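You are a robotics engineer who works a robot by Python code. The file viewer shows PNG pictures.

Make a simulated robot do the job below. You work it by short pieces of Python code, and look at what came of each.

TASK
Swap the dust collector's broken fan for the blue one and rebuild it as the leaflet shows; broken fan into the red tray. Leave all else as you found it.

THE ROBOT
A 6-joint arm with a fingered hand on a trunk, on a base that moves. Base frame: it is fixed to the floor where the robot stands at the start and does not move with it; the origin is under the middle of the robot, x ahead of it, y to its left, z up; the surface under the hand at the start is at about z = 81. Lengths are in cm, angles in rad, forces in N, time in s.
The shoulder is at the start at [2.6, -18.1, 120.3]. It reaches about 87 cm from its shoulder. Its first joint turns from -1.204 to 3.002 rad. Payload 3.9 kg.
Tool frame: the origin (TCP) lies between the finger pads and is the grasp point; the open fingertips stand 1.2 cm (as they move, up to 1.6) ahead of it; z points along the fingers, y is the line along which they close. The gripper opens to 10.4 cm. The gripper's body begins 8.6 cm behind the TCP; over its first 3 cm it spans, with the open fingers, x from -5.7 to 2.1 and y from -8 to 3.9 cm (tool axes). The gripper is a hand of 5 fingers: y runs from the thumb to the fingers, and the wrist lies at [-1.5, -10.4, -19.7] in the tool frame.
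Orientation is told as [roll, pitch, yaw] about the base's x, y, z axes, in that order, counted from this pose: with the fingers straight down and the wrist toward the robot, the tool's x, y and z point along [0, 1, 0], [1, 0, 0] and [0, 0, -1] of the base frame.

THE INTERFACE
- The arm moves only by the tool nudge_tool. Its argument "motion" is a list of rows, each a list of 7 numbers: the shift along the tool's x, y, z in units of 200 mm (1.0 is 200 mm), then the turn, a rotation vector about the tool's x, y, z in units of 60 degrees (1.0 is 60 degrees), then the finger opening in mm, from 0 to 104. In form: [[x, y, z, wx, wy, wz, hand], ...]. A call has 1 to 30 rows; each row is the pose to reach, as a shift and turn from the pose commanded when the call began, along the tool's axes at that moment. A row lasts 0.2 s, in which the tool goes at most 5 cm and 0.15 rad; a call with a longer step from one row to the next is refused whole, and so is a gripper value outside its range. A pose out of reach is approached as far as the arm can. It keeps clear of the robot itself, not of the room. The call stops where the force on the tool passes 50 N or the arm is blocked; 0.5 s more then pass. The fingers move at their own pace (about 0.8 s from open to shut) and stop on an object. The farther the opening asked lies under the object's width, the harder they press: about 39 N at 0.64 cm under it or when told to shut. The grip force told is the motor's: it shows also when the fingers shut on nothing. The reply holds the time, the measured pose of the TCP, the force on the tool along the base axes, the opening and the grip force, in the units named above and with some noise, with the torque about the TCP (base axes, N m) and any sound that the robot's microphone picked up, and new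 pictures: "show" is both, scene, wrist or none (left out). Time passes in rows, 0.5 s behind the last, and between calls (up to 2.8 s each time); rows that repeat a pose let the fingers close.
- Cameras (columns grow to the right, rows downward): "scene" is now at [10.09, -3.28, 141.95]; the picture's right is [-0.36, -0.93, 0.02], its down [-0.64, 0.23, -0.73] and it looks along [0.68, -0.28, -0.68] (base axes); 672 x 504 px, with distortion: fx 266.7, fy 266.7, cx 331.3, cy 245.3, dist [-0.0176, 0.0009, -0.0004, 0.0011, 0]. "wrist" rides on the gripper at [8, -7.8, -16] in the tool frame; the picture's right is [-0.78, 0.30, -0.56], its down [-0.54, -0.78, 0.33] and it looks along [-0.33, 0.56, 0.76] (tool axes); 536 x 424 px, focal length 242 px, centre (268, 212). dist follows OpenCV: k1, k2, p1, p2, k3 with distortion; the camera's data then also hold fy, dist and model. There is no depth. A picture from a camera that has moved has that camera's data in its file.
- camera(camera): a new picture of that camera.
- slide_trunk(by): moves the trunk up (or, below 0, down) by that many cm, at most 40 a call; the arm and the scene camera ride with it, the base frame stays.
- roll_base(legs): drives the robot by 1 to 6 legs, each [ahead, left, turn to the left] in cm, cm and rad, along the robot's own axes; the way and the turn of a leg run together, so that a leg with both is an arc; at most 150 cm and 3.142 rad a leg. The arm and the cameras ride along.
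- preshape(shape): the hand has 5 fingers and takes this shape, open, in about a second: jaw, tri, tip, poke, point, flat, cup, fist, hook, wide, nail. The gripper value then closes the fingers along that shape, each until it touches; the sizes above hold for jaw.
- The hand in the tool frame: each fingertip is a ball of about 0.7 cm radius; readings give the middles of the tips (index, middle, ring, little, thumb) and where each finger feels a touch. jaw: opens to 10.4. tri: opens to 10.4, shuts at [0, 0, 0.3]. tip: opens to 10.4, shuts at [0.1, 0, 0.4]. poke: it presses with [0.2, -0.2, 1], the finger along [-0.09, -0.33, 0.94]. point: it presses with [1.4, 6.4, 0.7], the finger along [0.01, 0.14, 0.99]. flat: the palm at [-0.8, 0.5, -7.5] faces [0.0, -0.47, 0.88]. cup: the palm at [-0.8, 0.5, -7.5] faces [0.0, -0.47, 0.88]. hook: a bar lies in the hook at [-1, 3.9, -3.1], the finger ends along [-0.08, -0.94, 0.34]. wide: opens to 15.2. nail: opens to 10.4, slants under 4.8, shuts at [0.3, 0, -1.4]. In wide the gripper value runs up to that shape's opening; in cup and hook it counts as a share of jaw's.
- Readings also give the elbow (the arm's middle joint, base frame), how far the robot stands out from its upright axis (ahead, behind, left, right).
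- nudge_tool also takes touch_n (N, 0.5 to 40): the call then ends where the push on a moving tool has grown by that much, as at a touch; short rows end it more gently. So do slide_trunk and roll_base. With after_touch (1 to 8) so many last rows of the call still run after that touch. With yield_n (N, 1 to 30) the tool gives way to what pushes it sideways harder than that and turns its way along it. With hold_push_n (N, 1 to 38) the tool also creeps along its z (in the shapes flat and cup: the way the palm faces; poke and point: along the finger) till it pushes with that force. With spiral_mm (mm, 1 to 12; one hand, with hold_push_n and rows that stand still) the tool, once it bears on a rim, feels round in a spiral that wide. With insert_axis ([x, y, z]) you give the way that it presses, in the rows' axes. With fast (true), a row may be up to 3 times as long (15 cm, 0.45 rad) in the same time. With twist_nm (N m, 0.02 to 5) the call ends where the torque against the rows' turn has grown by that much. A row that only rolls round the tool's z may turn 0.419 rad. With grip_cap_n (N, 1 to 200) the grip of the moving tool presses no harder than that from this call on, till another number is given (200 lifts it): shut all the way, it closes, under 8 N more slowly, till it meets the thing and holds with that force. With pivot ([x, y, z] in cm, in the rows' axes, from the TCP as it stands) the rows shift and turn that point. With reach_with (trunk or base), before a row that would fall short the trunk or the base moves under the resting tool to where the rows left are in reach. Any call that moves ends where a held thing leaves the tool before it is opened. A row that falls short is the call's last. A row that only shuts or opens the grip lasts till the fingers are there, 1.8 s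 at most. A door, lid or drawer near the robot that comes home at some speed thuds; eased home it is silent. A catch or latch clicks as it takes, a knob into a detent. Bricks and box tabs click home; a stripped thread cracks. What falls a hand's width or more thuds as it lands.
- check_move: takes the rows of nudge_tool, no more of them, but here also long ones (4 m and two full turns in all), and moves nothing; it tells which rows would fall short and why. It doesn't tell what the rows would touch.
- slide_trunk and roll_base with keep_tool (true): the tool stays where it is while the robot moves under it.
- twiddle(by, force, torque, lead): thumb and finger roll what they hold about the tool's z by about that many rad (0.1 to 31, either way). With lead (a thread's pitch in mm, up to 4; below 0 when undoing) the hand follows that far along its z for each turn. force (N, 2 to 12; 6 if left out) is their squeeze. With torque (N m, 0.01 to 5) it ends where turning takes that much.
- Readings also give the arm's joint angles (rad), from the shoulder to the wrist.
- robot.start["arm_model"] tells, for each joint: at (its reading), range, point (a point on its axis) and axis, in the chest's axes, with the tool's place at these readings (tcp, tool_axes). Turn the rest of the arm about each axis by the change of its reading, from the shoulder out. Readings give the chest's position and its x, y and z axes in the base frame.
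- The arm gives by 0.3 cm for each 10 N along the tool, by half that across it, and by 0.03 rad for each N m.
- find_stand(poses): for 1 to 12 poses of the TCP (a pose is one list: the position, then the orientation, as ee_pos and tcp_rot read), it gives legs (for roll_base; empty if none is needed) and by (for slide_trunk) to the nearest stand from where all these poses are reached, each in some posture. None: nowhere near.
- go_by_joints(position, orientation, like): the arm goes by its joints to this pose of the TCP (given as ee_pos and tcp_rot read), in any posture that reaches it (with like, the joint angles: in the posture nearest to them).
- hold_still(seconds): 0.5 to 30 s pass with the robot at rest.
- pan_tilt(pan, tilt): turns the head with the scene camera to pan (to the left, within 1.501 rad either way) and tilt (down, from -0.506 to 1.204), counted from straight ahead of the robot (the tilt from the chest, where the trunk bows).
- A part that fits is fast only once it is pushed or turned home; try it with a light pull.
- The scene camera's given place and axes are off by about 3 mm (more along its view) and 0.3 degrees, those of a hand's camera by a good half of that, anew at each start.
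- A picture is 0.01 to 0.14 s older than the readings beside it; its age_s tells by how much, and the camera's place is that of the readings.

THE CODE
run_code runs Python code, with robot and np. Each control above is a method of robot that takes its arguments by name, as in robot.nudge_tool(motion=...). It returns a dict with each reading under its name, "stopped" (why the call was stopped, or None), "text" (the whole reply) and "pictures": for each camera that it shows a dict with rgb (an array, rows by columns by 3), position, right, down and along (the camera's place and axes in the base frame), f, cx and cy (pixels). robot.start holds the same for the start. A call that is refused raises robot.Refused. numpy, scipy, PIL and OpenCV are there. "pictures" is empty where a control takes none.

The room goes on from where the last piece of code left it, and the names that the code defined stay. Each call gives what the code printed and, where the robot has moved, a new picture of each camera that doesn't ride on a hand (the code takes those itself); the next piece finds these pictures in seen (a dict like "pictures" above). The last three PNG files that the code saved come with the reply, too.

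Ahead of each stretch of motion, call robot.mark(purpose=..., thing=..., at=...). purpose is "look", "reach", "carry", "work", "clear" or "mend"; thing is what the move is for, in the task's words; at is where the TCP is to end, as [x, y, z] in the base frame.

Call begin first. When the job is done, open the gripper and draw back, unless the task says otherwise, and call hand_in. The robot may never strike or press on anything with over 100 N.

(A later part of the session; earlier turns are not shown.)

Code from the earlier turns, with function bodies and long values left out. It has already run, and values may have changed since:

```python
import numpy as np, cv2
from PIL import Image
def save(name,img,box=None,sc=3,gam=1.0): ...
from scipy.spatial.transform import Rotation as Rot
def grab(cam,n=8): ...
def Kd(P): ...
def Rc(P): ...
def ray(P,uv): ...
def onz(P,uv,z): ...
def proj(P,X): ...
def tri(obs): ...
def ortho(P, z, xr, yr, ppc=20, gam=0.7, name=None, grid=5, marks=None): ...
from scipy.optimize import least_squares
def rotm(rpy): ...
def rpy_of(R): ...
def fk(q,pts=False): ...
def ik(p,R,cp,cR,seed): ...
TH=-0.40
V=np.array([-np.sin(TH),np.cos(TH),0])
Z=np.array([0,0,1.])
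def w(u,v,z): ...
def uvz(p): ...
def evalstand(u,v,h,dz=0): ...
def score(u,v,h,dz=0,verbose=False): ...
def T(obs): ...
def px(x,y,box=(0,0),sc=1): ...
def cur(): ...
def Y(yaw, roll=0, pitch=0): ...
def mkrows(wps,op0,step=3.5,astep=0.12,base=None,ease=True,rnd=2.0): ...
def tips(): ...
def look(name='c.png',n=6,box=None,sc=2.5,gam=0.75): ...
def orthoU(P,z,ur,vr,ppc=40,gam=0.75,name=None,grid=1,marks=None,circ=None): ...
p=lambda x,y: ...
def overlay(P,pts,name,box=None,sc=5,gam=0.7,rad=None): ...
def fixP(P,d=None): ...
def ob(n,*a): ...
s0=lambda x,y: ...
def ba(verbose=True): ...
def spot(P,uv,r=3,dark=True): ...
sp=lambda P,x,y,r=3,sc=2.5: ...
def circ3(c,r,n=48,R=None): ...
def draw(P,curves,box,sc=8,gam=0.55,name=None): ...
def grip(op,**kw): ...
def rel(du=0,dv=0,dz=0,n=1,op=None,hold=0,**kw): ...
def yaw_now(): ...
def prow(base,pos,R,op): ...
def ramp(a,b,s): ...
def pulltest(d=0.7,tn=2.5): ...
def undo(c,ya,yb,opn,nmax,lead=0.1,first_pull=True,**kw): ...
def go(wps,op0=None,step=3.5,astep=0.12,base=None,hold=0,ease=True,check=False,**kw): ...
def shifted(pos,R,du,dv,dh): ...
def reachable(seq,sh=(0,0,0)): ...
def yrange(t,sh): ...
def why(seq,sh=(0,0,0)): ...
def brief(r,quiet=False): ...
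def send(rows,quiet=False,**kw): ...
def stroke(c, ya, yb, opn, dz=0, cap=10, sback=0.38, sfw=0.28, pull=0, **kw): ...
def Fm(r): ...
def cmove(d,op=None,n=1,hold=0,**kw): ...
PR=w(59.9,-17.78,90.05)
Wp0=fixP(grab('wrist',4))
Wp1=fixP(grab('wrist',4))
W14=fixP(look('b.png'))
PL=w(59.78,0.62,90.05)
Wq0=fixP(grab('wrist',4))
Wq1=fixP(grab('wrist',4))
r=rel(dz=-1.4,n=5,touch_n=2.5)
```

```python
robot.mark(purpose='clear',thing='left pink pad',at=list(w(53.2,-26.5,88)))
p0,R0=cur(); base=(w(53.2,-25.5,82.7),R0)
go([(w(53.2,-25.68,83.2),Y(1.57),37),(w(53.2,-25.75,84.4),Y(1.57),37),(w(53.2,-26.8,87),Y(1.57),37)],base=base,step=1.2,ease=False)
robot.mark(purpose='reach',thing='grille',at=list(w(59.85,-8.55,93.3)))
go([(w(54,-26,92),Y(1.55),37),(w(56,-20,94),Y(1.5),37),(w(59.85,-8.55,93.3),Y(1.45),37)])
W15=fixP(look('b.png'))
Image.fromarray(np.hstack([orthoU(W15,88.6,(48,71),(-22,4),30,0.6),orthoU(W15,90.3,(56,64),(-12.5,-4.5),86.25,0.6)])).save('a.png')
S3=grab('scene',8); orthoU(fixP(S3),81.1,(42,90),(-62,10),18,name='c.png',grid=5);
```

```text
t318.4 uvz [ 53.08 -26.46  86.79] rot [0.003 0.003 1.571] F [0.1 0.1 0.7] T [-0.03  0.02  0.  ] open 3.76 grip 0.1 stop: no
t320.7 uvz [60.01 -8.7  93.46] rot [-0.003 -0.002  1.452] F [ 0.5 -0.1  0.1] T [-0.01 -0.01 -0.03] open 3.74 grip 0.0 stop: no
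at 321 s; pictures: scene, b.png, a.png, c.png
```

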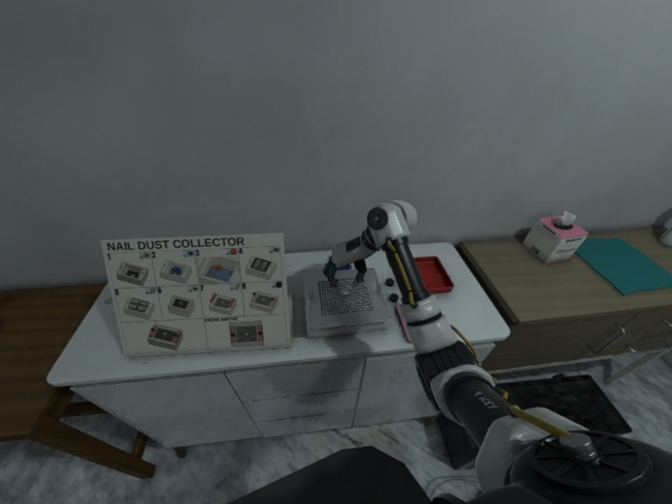

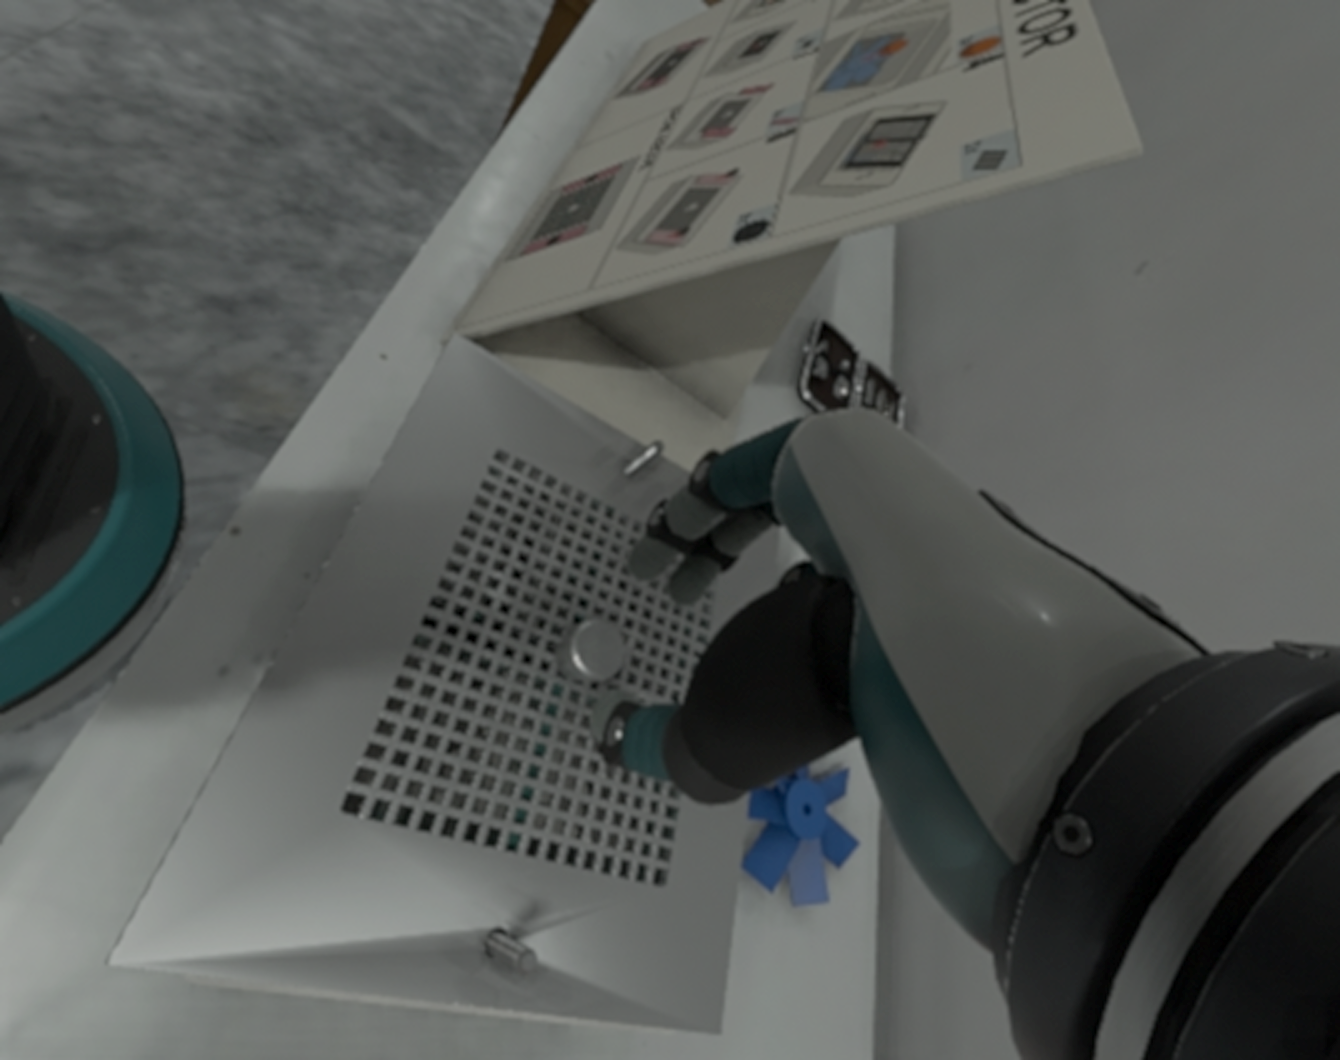

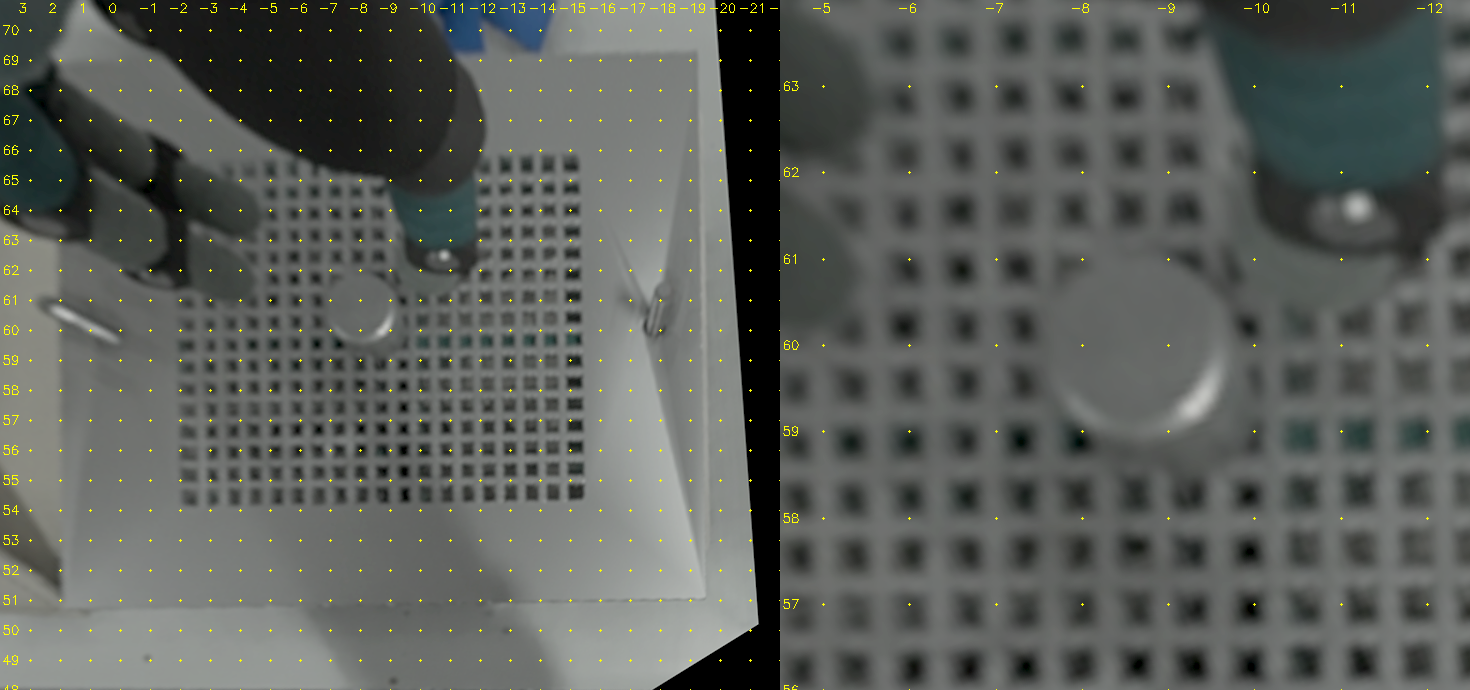

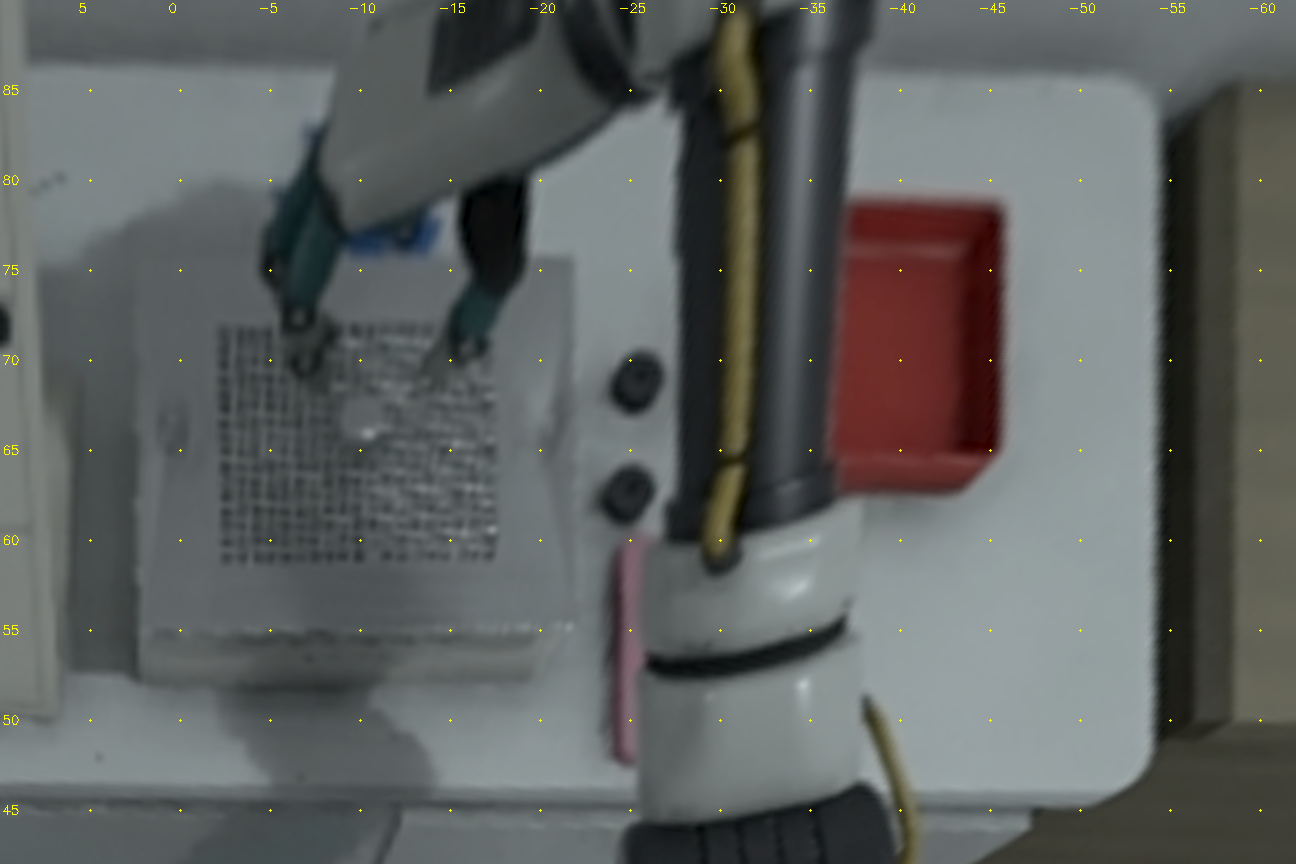

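```python
PK=w(60.03,-8.7,90.02)
go([(PK,Y(1.45),36)],step=1.2)
r=grip(0,grip_cap_n=20); lid_pick=cur(); tips()
Wl0=fixP(grab('wrist',6))
robot.mark(purpose='carry',thing='grille',at=list(w(52.8,-45.3,82.7)))
r=rel(dz=3.4,n=8,touch_n=8)
Wl1=fixP(look('a.png'))
```

```text
t322.1 uvz [59.93 -8.82 89.85] rot [-0.001 -0.003  1.444] F [ 0.2  0.2 -0.5] T [-0.04  0.01  0.01] open 3.61 grip 0.0 stop: no
t324.2 uvz [59.96 -8.8  89.83] rot [-0.001 -0.003  1.444] Fm [ 0.  -0.2  0.1] T [-0.04  0.02 -0.04] open 1.56 grip 20.1 stop: no
   | touch: [[0.76, 1.09, 0.32], [-0.73, 1.1, 0.35], -, -, [0.0, -0.9, 0.27]]
tips [[0.9, 1.52, 0.32], [-0.95, 1.39, 0.27], [-2.42, -0.7, -6.26], [-3.58, -0.7, -6.81], [0.01, -1.3, 0.17]] q [0.49, 0.346, 0.0, 1.676, 0.963, -1.791, -0.916] trunk [-35.9, 9.8]
t326.2 uvz [59.96 -8.86 93.49] rot [-0.001 -0.002  1.442] F [-0.4 -1.9 -4.9] T [ 0.01 -0.02 -0.01] open 1.4 grip 20.0 stop: no
   | touch: [[0.64, 1.03, 0.15], [-0.71, 0.95, 0.27], -, -, [0.0, -0.91, 0.31]]
at 326 s; pictures: scene, a.png
```

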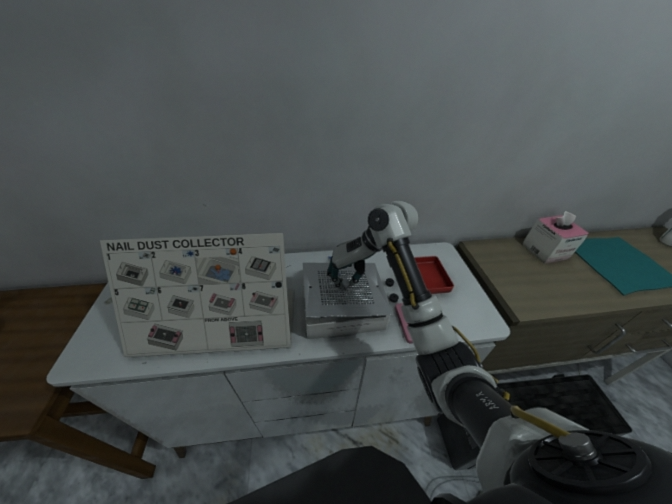

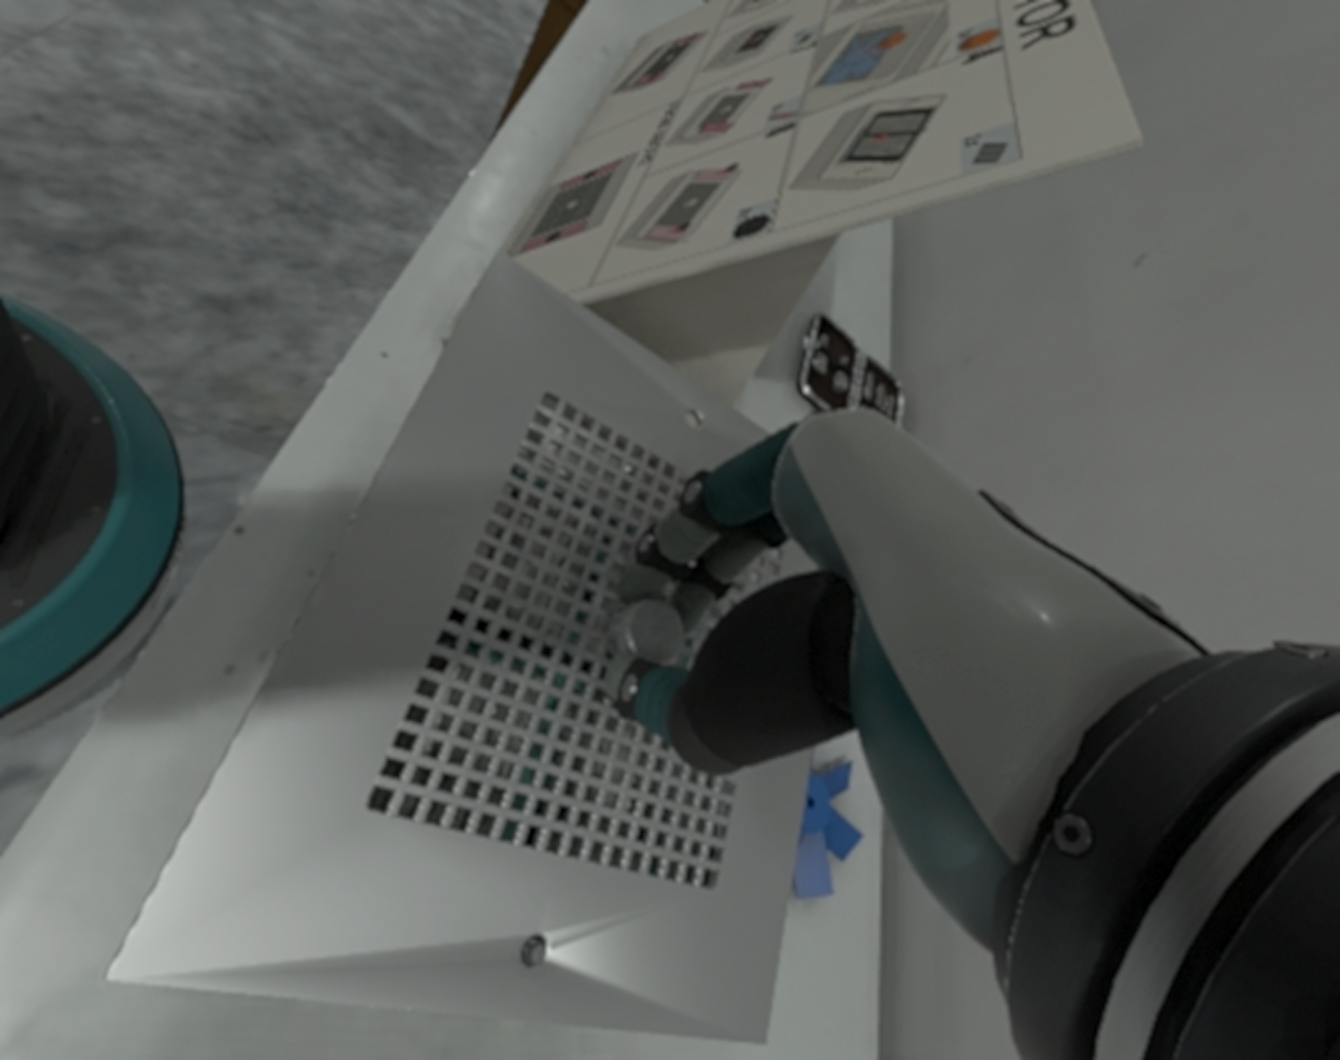

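```python
Image.fromarray(np.hstack([draw(P,[],(30,90,340,424),2,0.7) for P in (Wl0,Wl1)])).save('a.png')
draw(Wl1,[],(190,355,240,405),14,0.7,'b.png')
S4=fixP(grab('scene',8)); draw(S4,[],(290,245,410,345),10,0.7,'c.png');
```

```text
at 326 s; pictures: a.png, b.png, c.png
```

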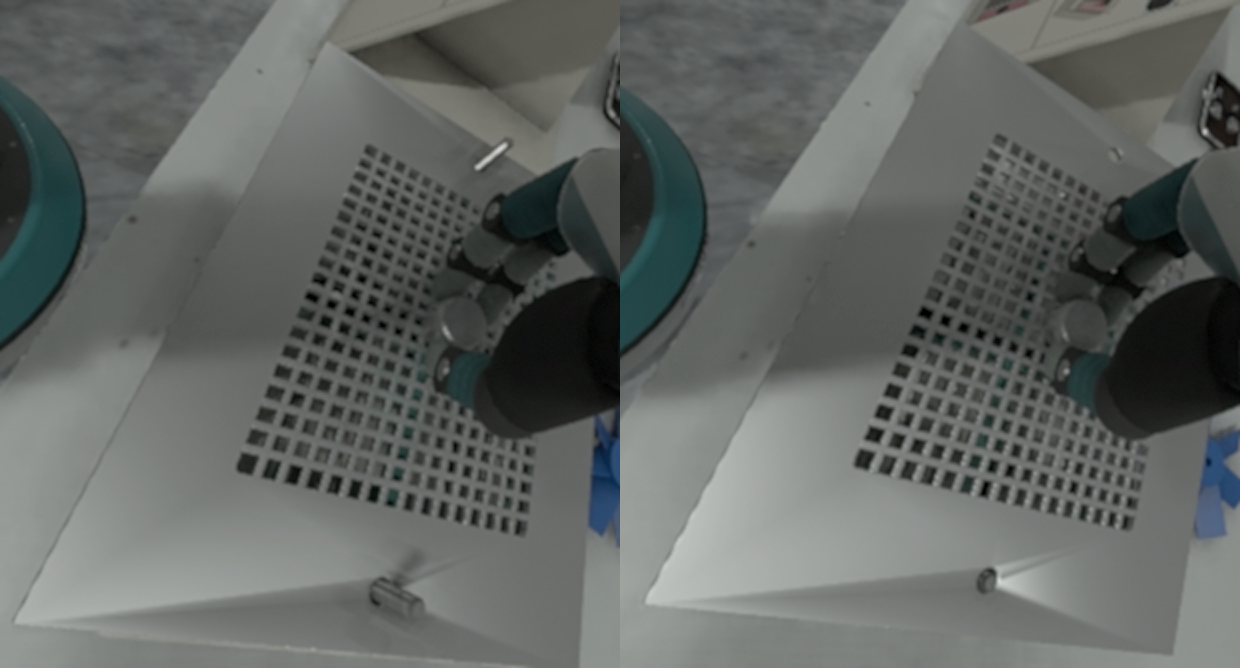

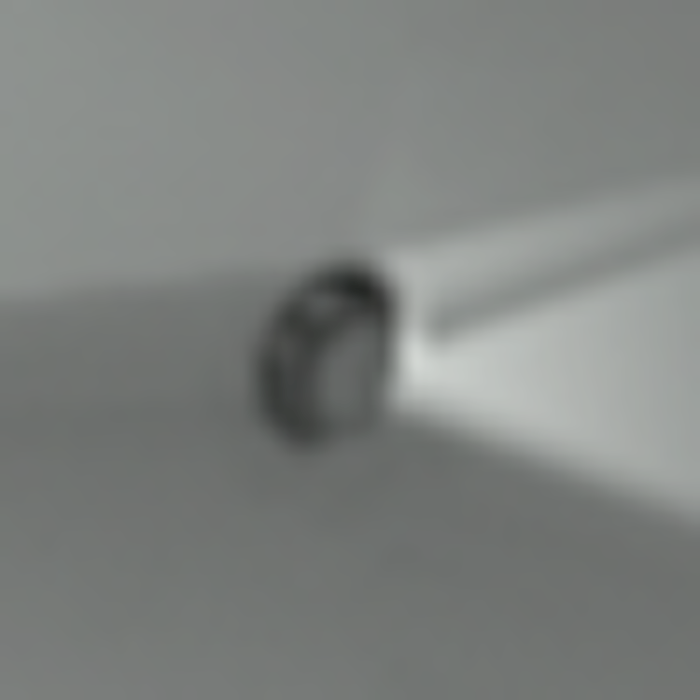

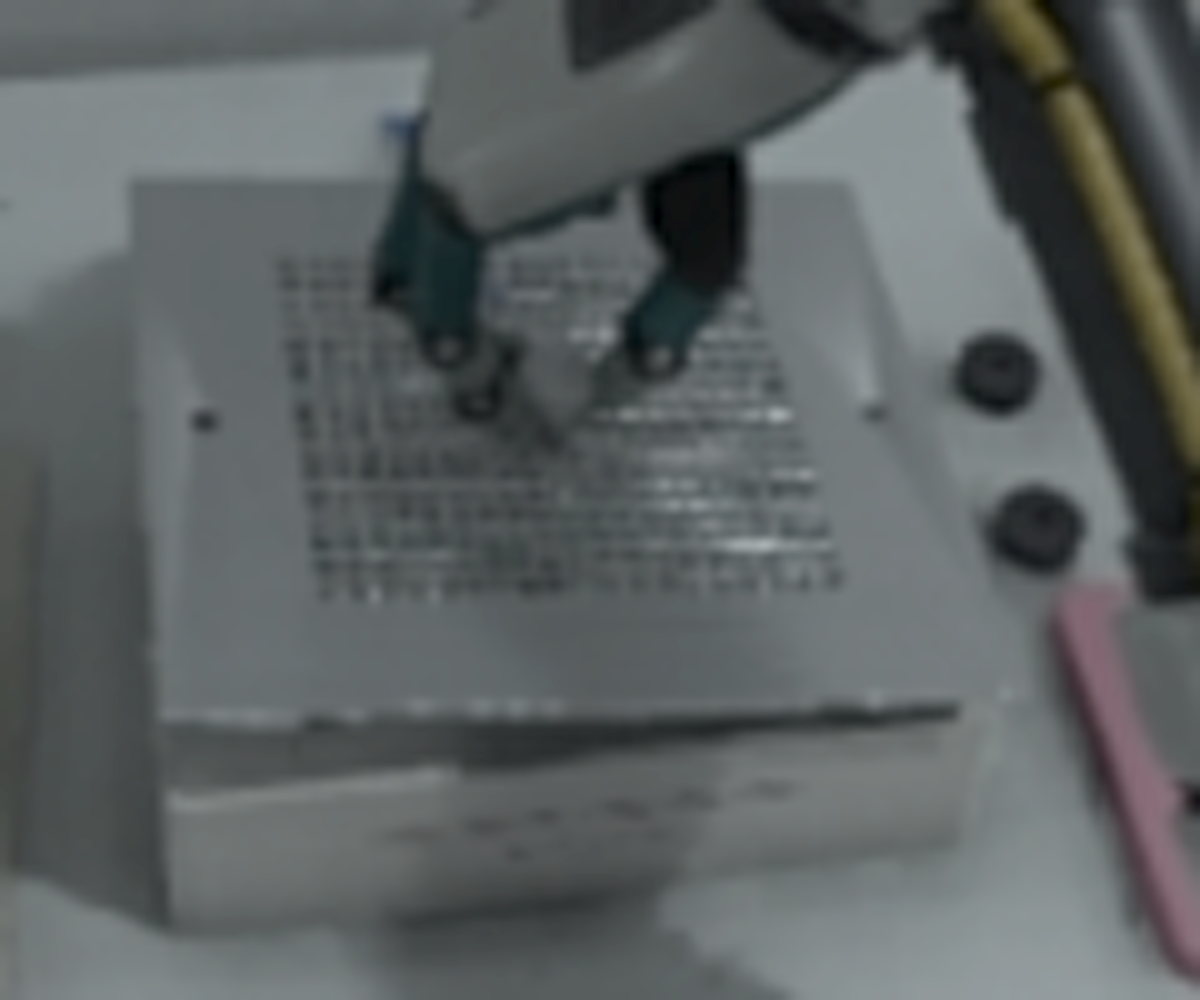

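```python
def pnp(P,M,uv,x0=None,c=None):
    # M: model points (world, as they lay); returns the rigid move about c
    M=np.array(M); c=M.mean(0) if c is None else c
    def f(x): return (proj(P,c+x[:3]+Rot.from_rotvec(x[3:]).apply(M-c))-np.array(uv)).ravel()
    r=least_squares(f,np.zeros(6) if x0 is None else x0); return r.x,np.abs(r.fun).max()
q=lambda x,y: px(x,y,(30,90),2)
A0=[q(329,43),q(16,623),q(371,149),q(246,463),q(521,528),q(378,591),q(480,166)]
A1=[q(341,22),q(27,602),q(381,139),q(243,459),q(508,522),q(367,580),q(496,154)]
LM=np.array([onz(Wl0,a,88.6) for a in A0]); print(np.array([uvz(x) for x in LM]))
LC=w(59.96,-8.7,88.6)
x,e=pnp(Wl1,LM,A1,np.array([0,0,3,0,0,0.]),LC); print(uvz(x[:3]),uvz(x[3:]),e)
print(np.array([uvz(k) for k in LC+x[:3]+Rot.from_rotvec(x[3:]).apply(LM-LC)]))
```

```text
[[ 50.699   1.673  88.6  ]
 [ 50.919 -19.32   88.6  ]
 [ 54.184  -2.344  88.6  ]
 [ 54.332 -15.097  88.6  ]
 [ 65.119 -14.958  88.6  ]
 [ 59.686 -17.667  88.6  ]
 [ 59.495   0.194  88.6  ]]
[ 0.159 -0.022  3.829] [ 0.129  0.009 -0.003] 0.6112787112584783
[[ 50.897   1.588  93.851]
 [ 51.039 -19.232  91.15 ]
 [ 54.367  -2.404  93.301]
 [ 54.468 -15.051  91.661]
 [ 65.255 -14.941  91.576]
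 [ 59.812 -17.614  91.279]
 [ 59.687   0.1    93.577]]
at 326 s; pictures: none, as the robot has not moved
```

```python
r=rel(dv=-0.15,dz=1.5,n=4,hold=2)
Wl2=fixP(look('a.png',box=(30,90,340,424),sc=3))
```

```text
t327.6 uvz [60.02 -8.89 94.92] rot [-0.001 -0.003  1.444] Fm [-0.2  0.1 -2.8] T [-0.01 -0.   -0.01] open 1.39 grip 19.7 stop: no
   | touch: [[0.56, 1.21, 0.02], [-0.69, 0.97, 0.2], -, -, [0.02, -0.83, 0.19]]
at 328 s; pictures: scene, a.png
```

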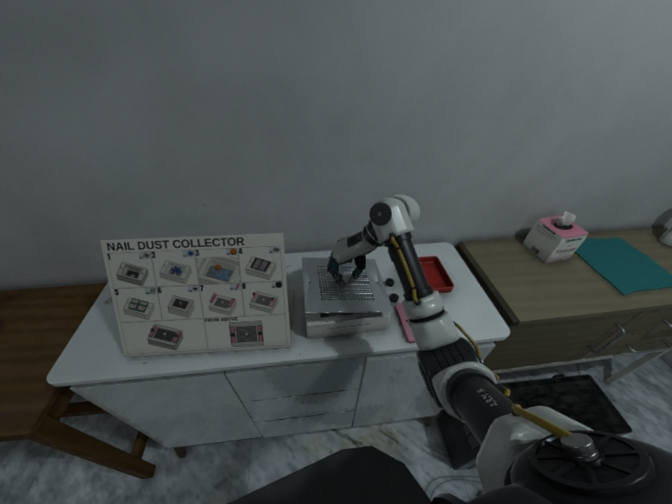

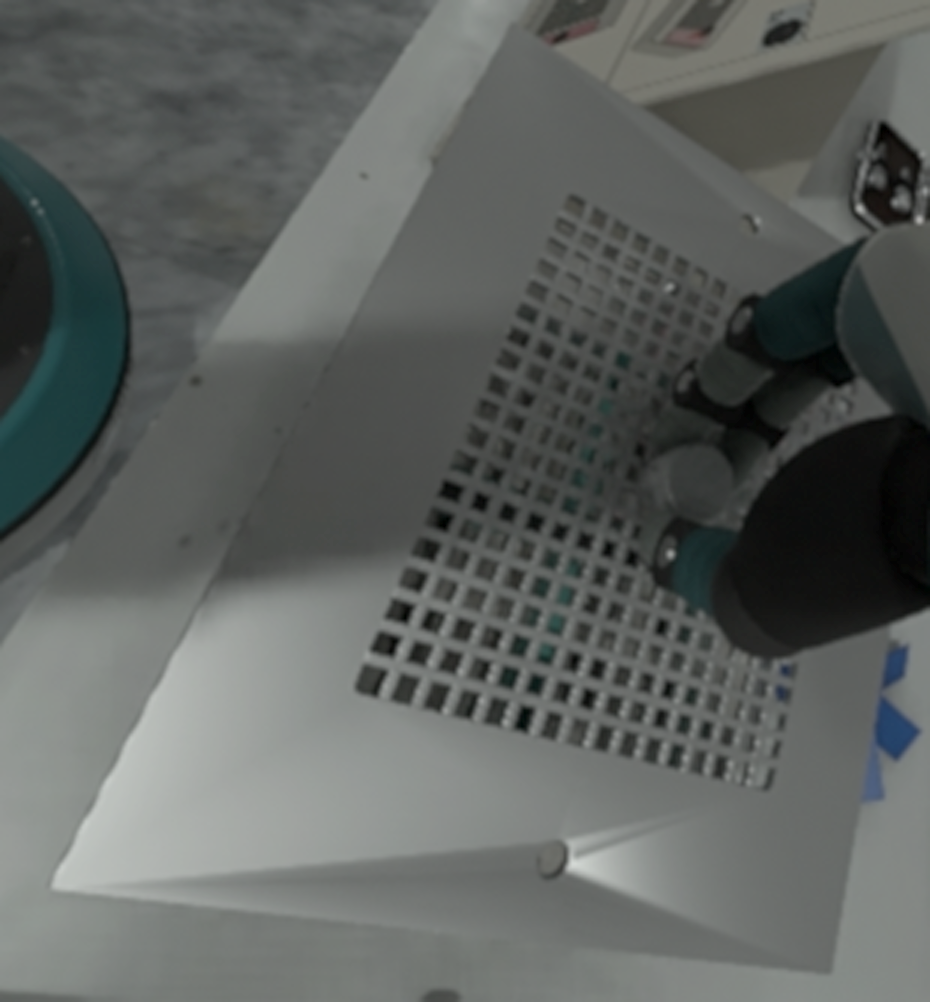

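```python
q3=lambda x,y: px(x,y,(30,90),3)
A2=[q3(514,24),q3(50,887),q3(576,205),q3(370,681),q3(764,778),q3(552,860),q3(751,222)]
x,e=pnp(Wl2,LM,A2,np.array([0,0,5,0,0,0.]),LC); print(uvz(x[:3]),uvz(x[3:]),e)
print(np.array([uvz(k) for k in LC+x[:3]+Rot.from_rotvec(x[3:]).apply(LM-LC)]))
p0,R0=cur()
Rl=Rot.from_rotvec(x[3:]).as_matrix(); Rlev=Rot.from_euler('z',-0.015).as_matrix()@Rl.T@R0
off=Rot.from_euler('z',-0.015).as_matrix()@Rl.T@(p0-(LC+x[:3])); print(uvz(off),rpy_of(Rlev)-[0,0,TH])
LP=w(52.9,-45.3,81.4)
wp=[(w(59,-14,95),Rlev,0),(w(55,-34,93),Rlev,0),(LP+off+5*Z,Rlev,0),(LP+off+1.0*Z,Rlev,0)]
go(wp,check=True)
for y in(0.0,0.12,0.25):
    Rr=Rot.from_euler('z',y).as_matrix()@Rlev
    go([(a,Rr,0) for a,_,_ in wp],check=True)
```

```text
[0.137 0.084 5.314] [ 0.153 -0.008 -0.001] 1.27744538970029
[[ 50.845   1.654  95.429]
 [ 51.046 -19.093  92.222]
 [ 54.327  -2.323  94.842]
 [ 54.463 -14.926  92.894]
 [ 65.25  -14.812  92.997]
 [ 59.815 -17.478  92.542]
 [ 59.64    0.174  95.27 ]]
[-0.071 -0.115  1.036] [-0.013  0.15   1.43 ]
15 every row is in reach
15 every row is in reach
15 every row is in reach
16 would fall short: row 3 (row 3: joint 5 at its end (1 is at the shoulder); short by 0.9 cm and 0.052 rad; another posture of the arm reaches the last pose; with reach_with the robot looks for a place from which the rows are in reach)
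at 328 s; pictures: scene
```

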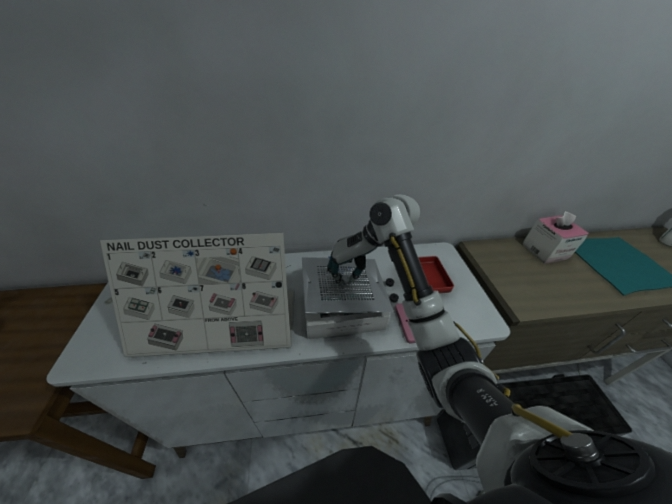

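```python
LP=w(52.6,-45.0,81.35)
wp=[(w(59,-14,95.3),Rlev,0),(w(54.5,-32,94.8),Rlev,0),(LP+off+6*Z+1*V,Rlev,0),(LP+off+1.8*Z,Rlev,0)]
go(wp,step=2.8,astep=0.06)
Wl3=fixP(look('a.png'))
```

```text
t331.8 uvz [ 52.57 -45.33  84.17] rot [-0.008  0.148  1.433] F [-0.3 -0.1 -2.4] T [ 0.01 -0.01  0.  ] open 1.4 grip 20.2 stop: no
   | touch: [[0.71, 1.18, 0.22], [-0.62, 1.12, 0.38], -, -, [-0.06, -0.77, 0.2]]
at 332 s; pictures: scene, a.png
```

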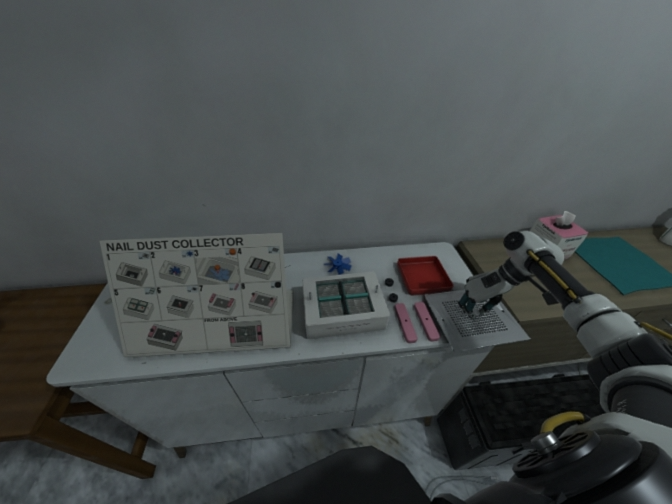

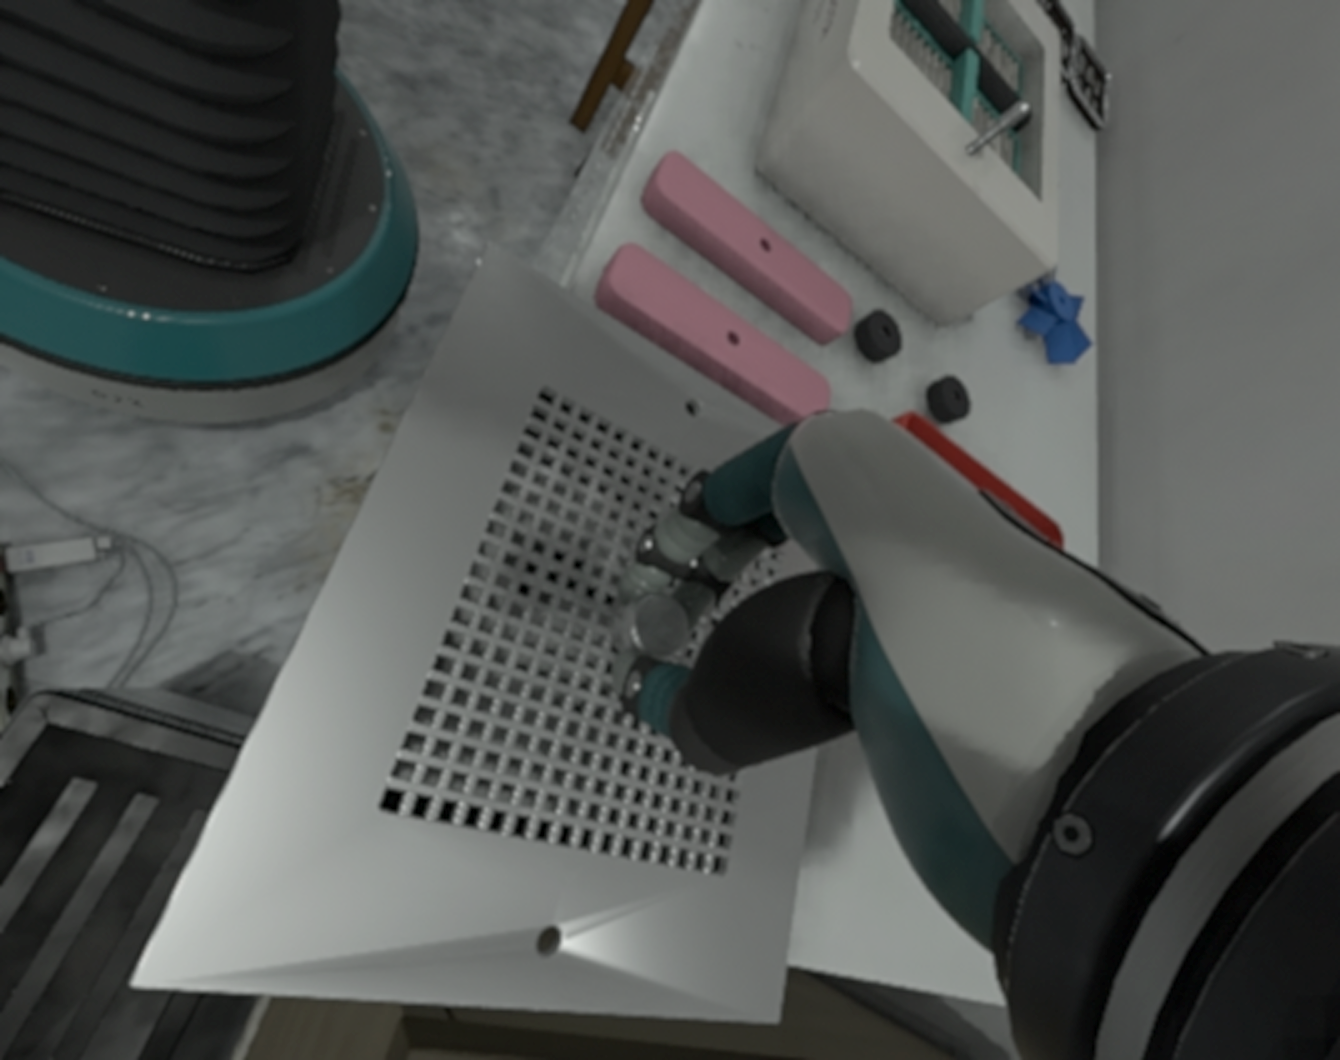

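```python
A3=[p(492,238),p(131,985),p(547,396),p(391,801),p(718,865),p(549,941),p(692,408)]
x,e=pnp(Wl3,LM[1:],A3[1:],np.r_[w(-7.4,-36.4,-5.4),0,0,0.],LC); print(uvz(LC+x[:3]),uvz(x[3:]),e)
print(np.array([uvz(k) for k in LC+x[:3]+Rot.from_rotvec(x[3:]).apply(LM-LC)]))
```

```text
[ 52.738 -45.012  83.082] [-0.011  0.028  0.021] 1.0935222163501805
[[ 43.262 -34.836  83.235]
 [ 43.927 -55.819  83.446]
 [ 46.83  -38.779  83.179]
 [ 47.249 -51.525  83.306]
 [ 58.026 -51.161  83.002]
 [ 52.654 -53.983  83.183]
 [ 52.084 -36.131  83.003]]
at 332 s; pictures: none, as the robot has not moved
```

```python
r=rel(dz=-2.6,n=9,touch_n=5); lid_place=cur()
robot.mark(purpose='clear',thing='grille',at=list(w(52.6,-45,88)))
rel(dz=0.1,op=36,n=3,hold=1)
Wl4=fixP(look('a.png'))
p0,R0=cur()
go([(p0+4*Z,R0,36),(w(54,-38,91),Y(1.4),36)])
S5=fixP(grab('scene',8)); draw(S5,[],(290,245,410,345),10,0.7,'c.png');
W16=fixP(look('b.png'))
```

```text
t333.8 uvz [ 52.46 -45.12  82.71] rot [-0.008  0.147  1.432] F [ 0.1 -0.2 -2.1] T [-0.05 -0.05 -0.01] open 1.46 grip 19.3 stop: stopped in row 8: the force on the tool changed by as much a
   | touch: [[0.59, 1.26, 0.24], [-0.72, 1.04, 0.45], -, -, [-0.01, -0.62, 0.27]]
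t336.0 uvz [ 52.54 -45.24  82.89] rot [-0.008  0.145  1.432] F [ 0.7 -1.4  5. ] T [0.13 0.05 0.  ] open 3.95 grip 0.1 stop: no
   | touch: [[1.08, 2.93, 1.18], -, -, -, -]
t337.6 uvz [ 53.94 -37.79  91.02] rot [-0.002  0.004  1.403] F [ 0.1 -0.2  0.5] T [-0.02 -0.04 -0.01] open 3.53 grip 0.0 stop: no
at 338 s; pictures: scene, a.png, c.png, b.png
```

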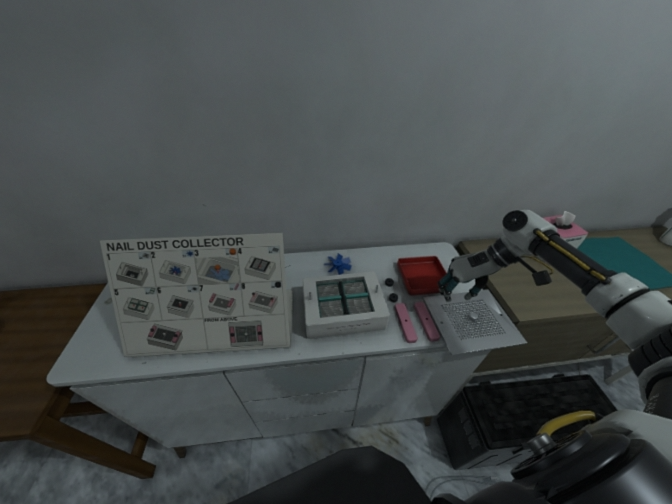

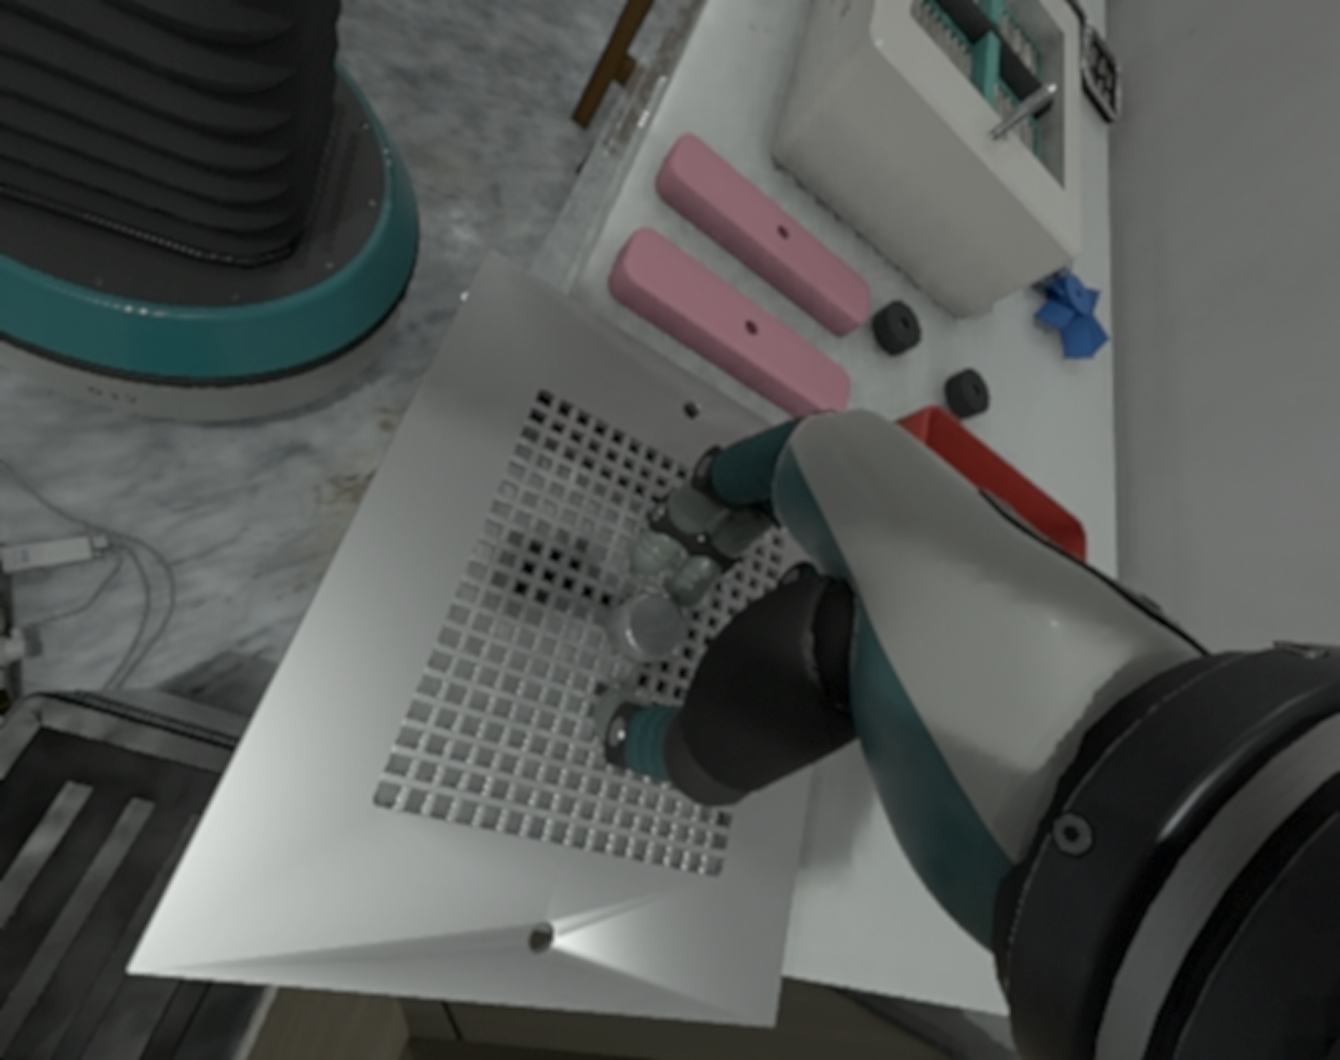

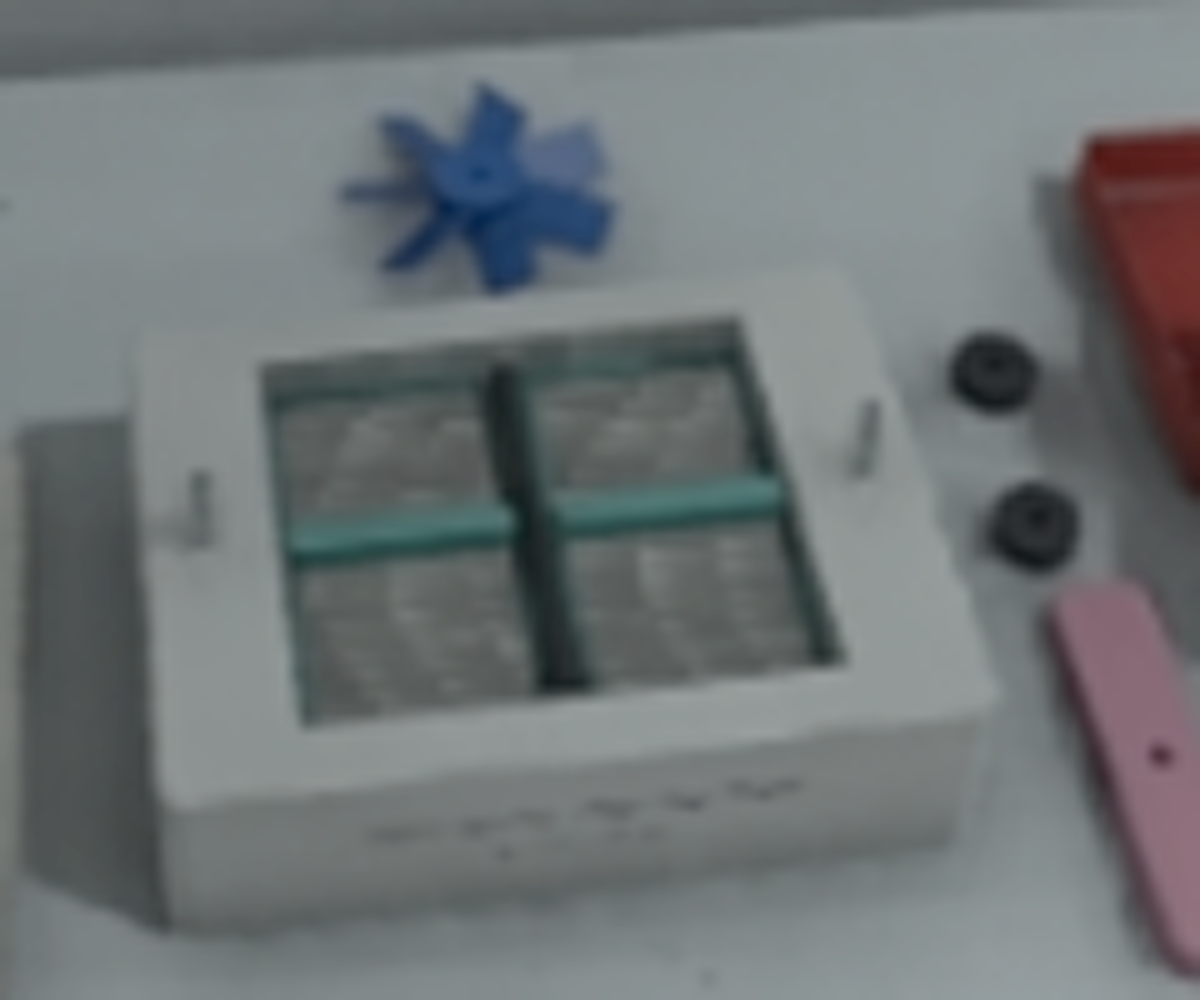

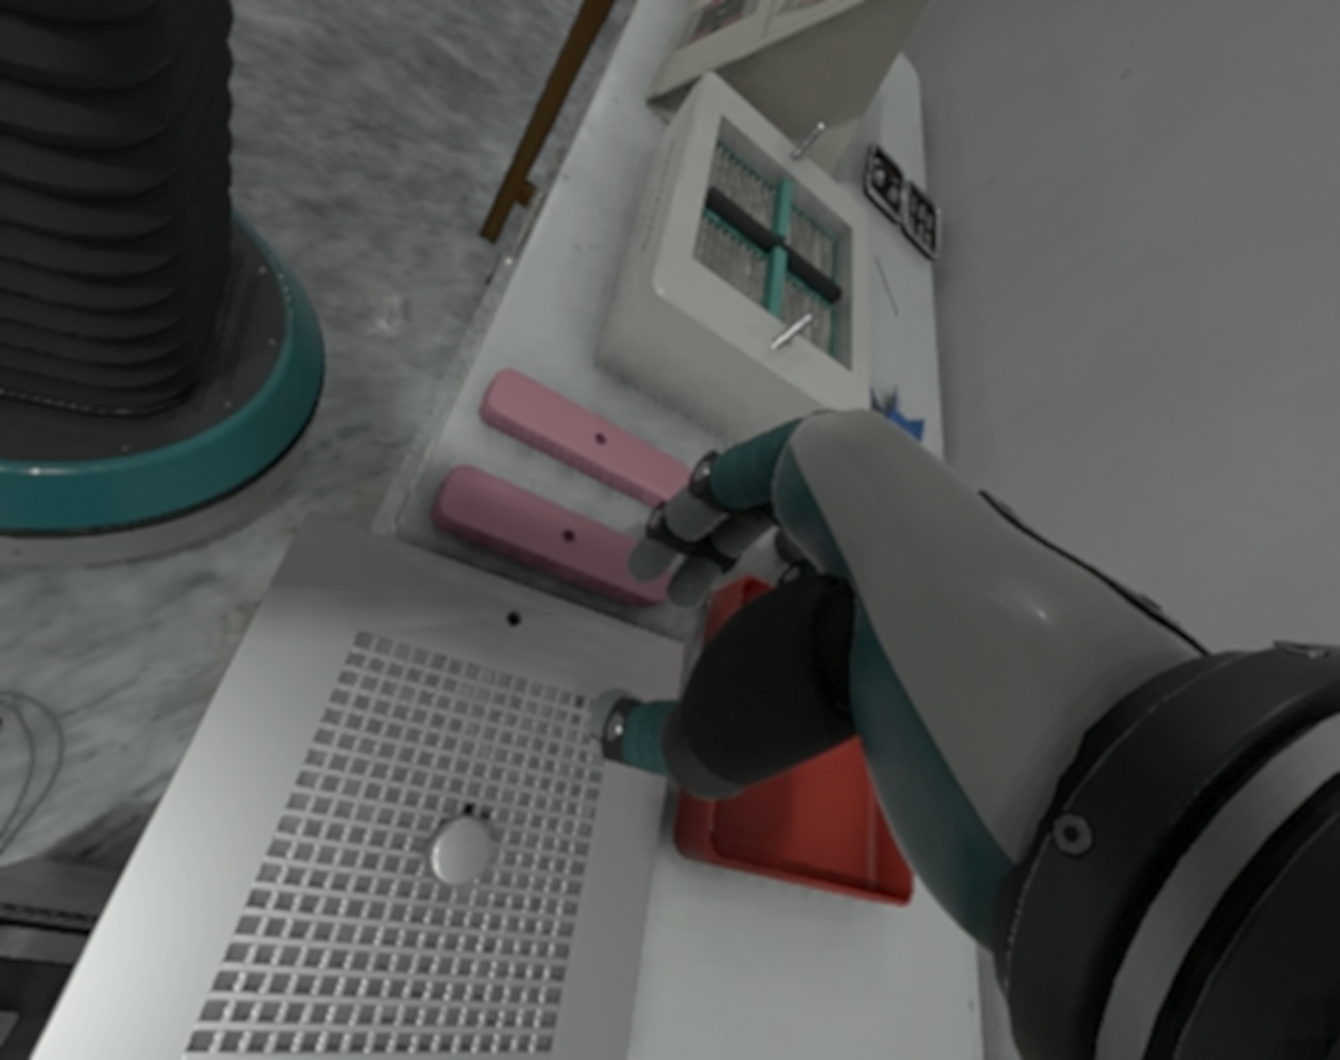

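```python
robot.mark(purpose='reach',thing='right filter',at=list(w(60,-12,92)))
wp=[(w(57,-28,94),Y(1.2),34),(w(60,-17,94),Y(0.5),30),(w(60,-12.2,92),Y(0.02),28)]
go(wp)
W17=fixP(look('b.png'))
orthoU(W17,88.3,(50,70),(-20,3),45,0.6,'a.png'); tips()
```

```text
t341.0 uvz [ 59.96 -12.38  91.93] rot [-0.002  0.001  0.019] F [-0.   0.9  0.5] T [-0.01 -0.    0.01] open 2.7 grip 0.1 stop: no
tips [[0.93, 2.08, 0.41], [-0.85, 2.06, 0.38], [-2.55, -0.63, -5.55], [-3.64, -0.82, -6.24], [-0.01, -2.19, 0.38]] q [0.298, 0.096, 0.0, 1.969, -0.051, -1.609, 0.215] trunk [-35.9, 9.8]
at 341 s; pictures: scene, b.png, a.png
```

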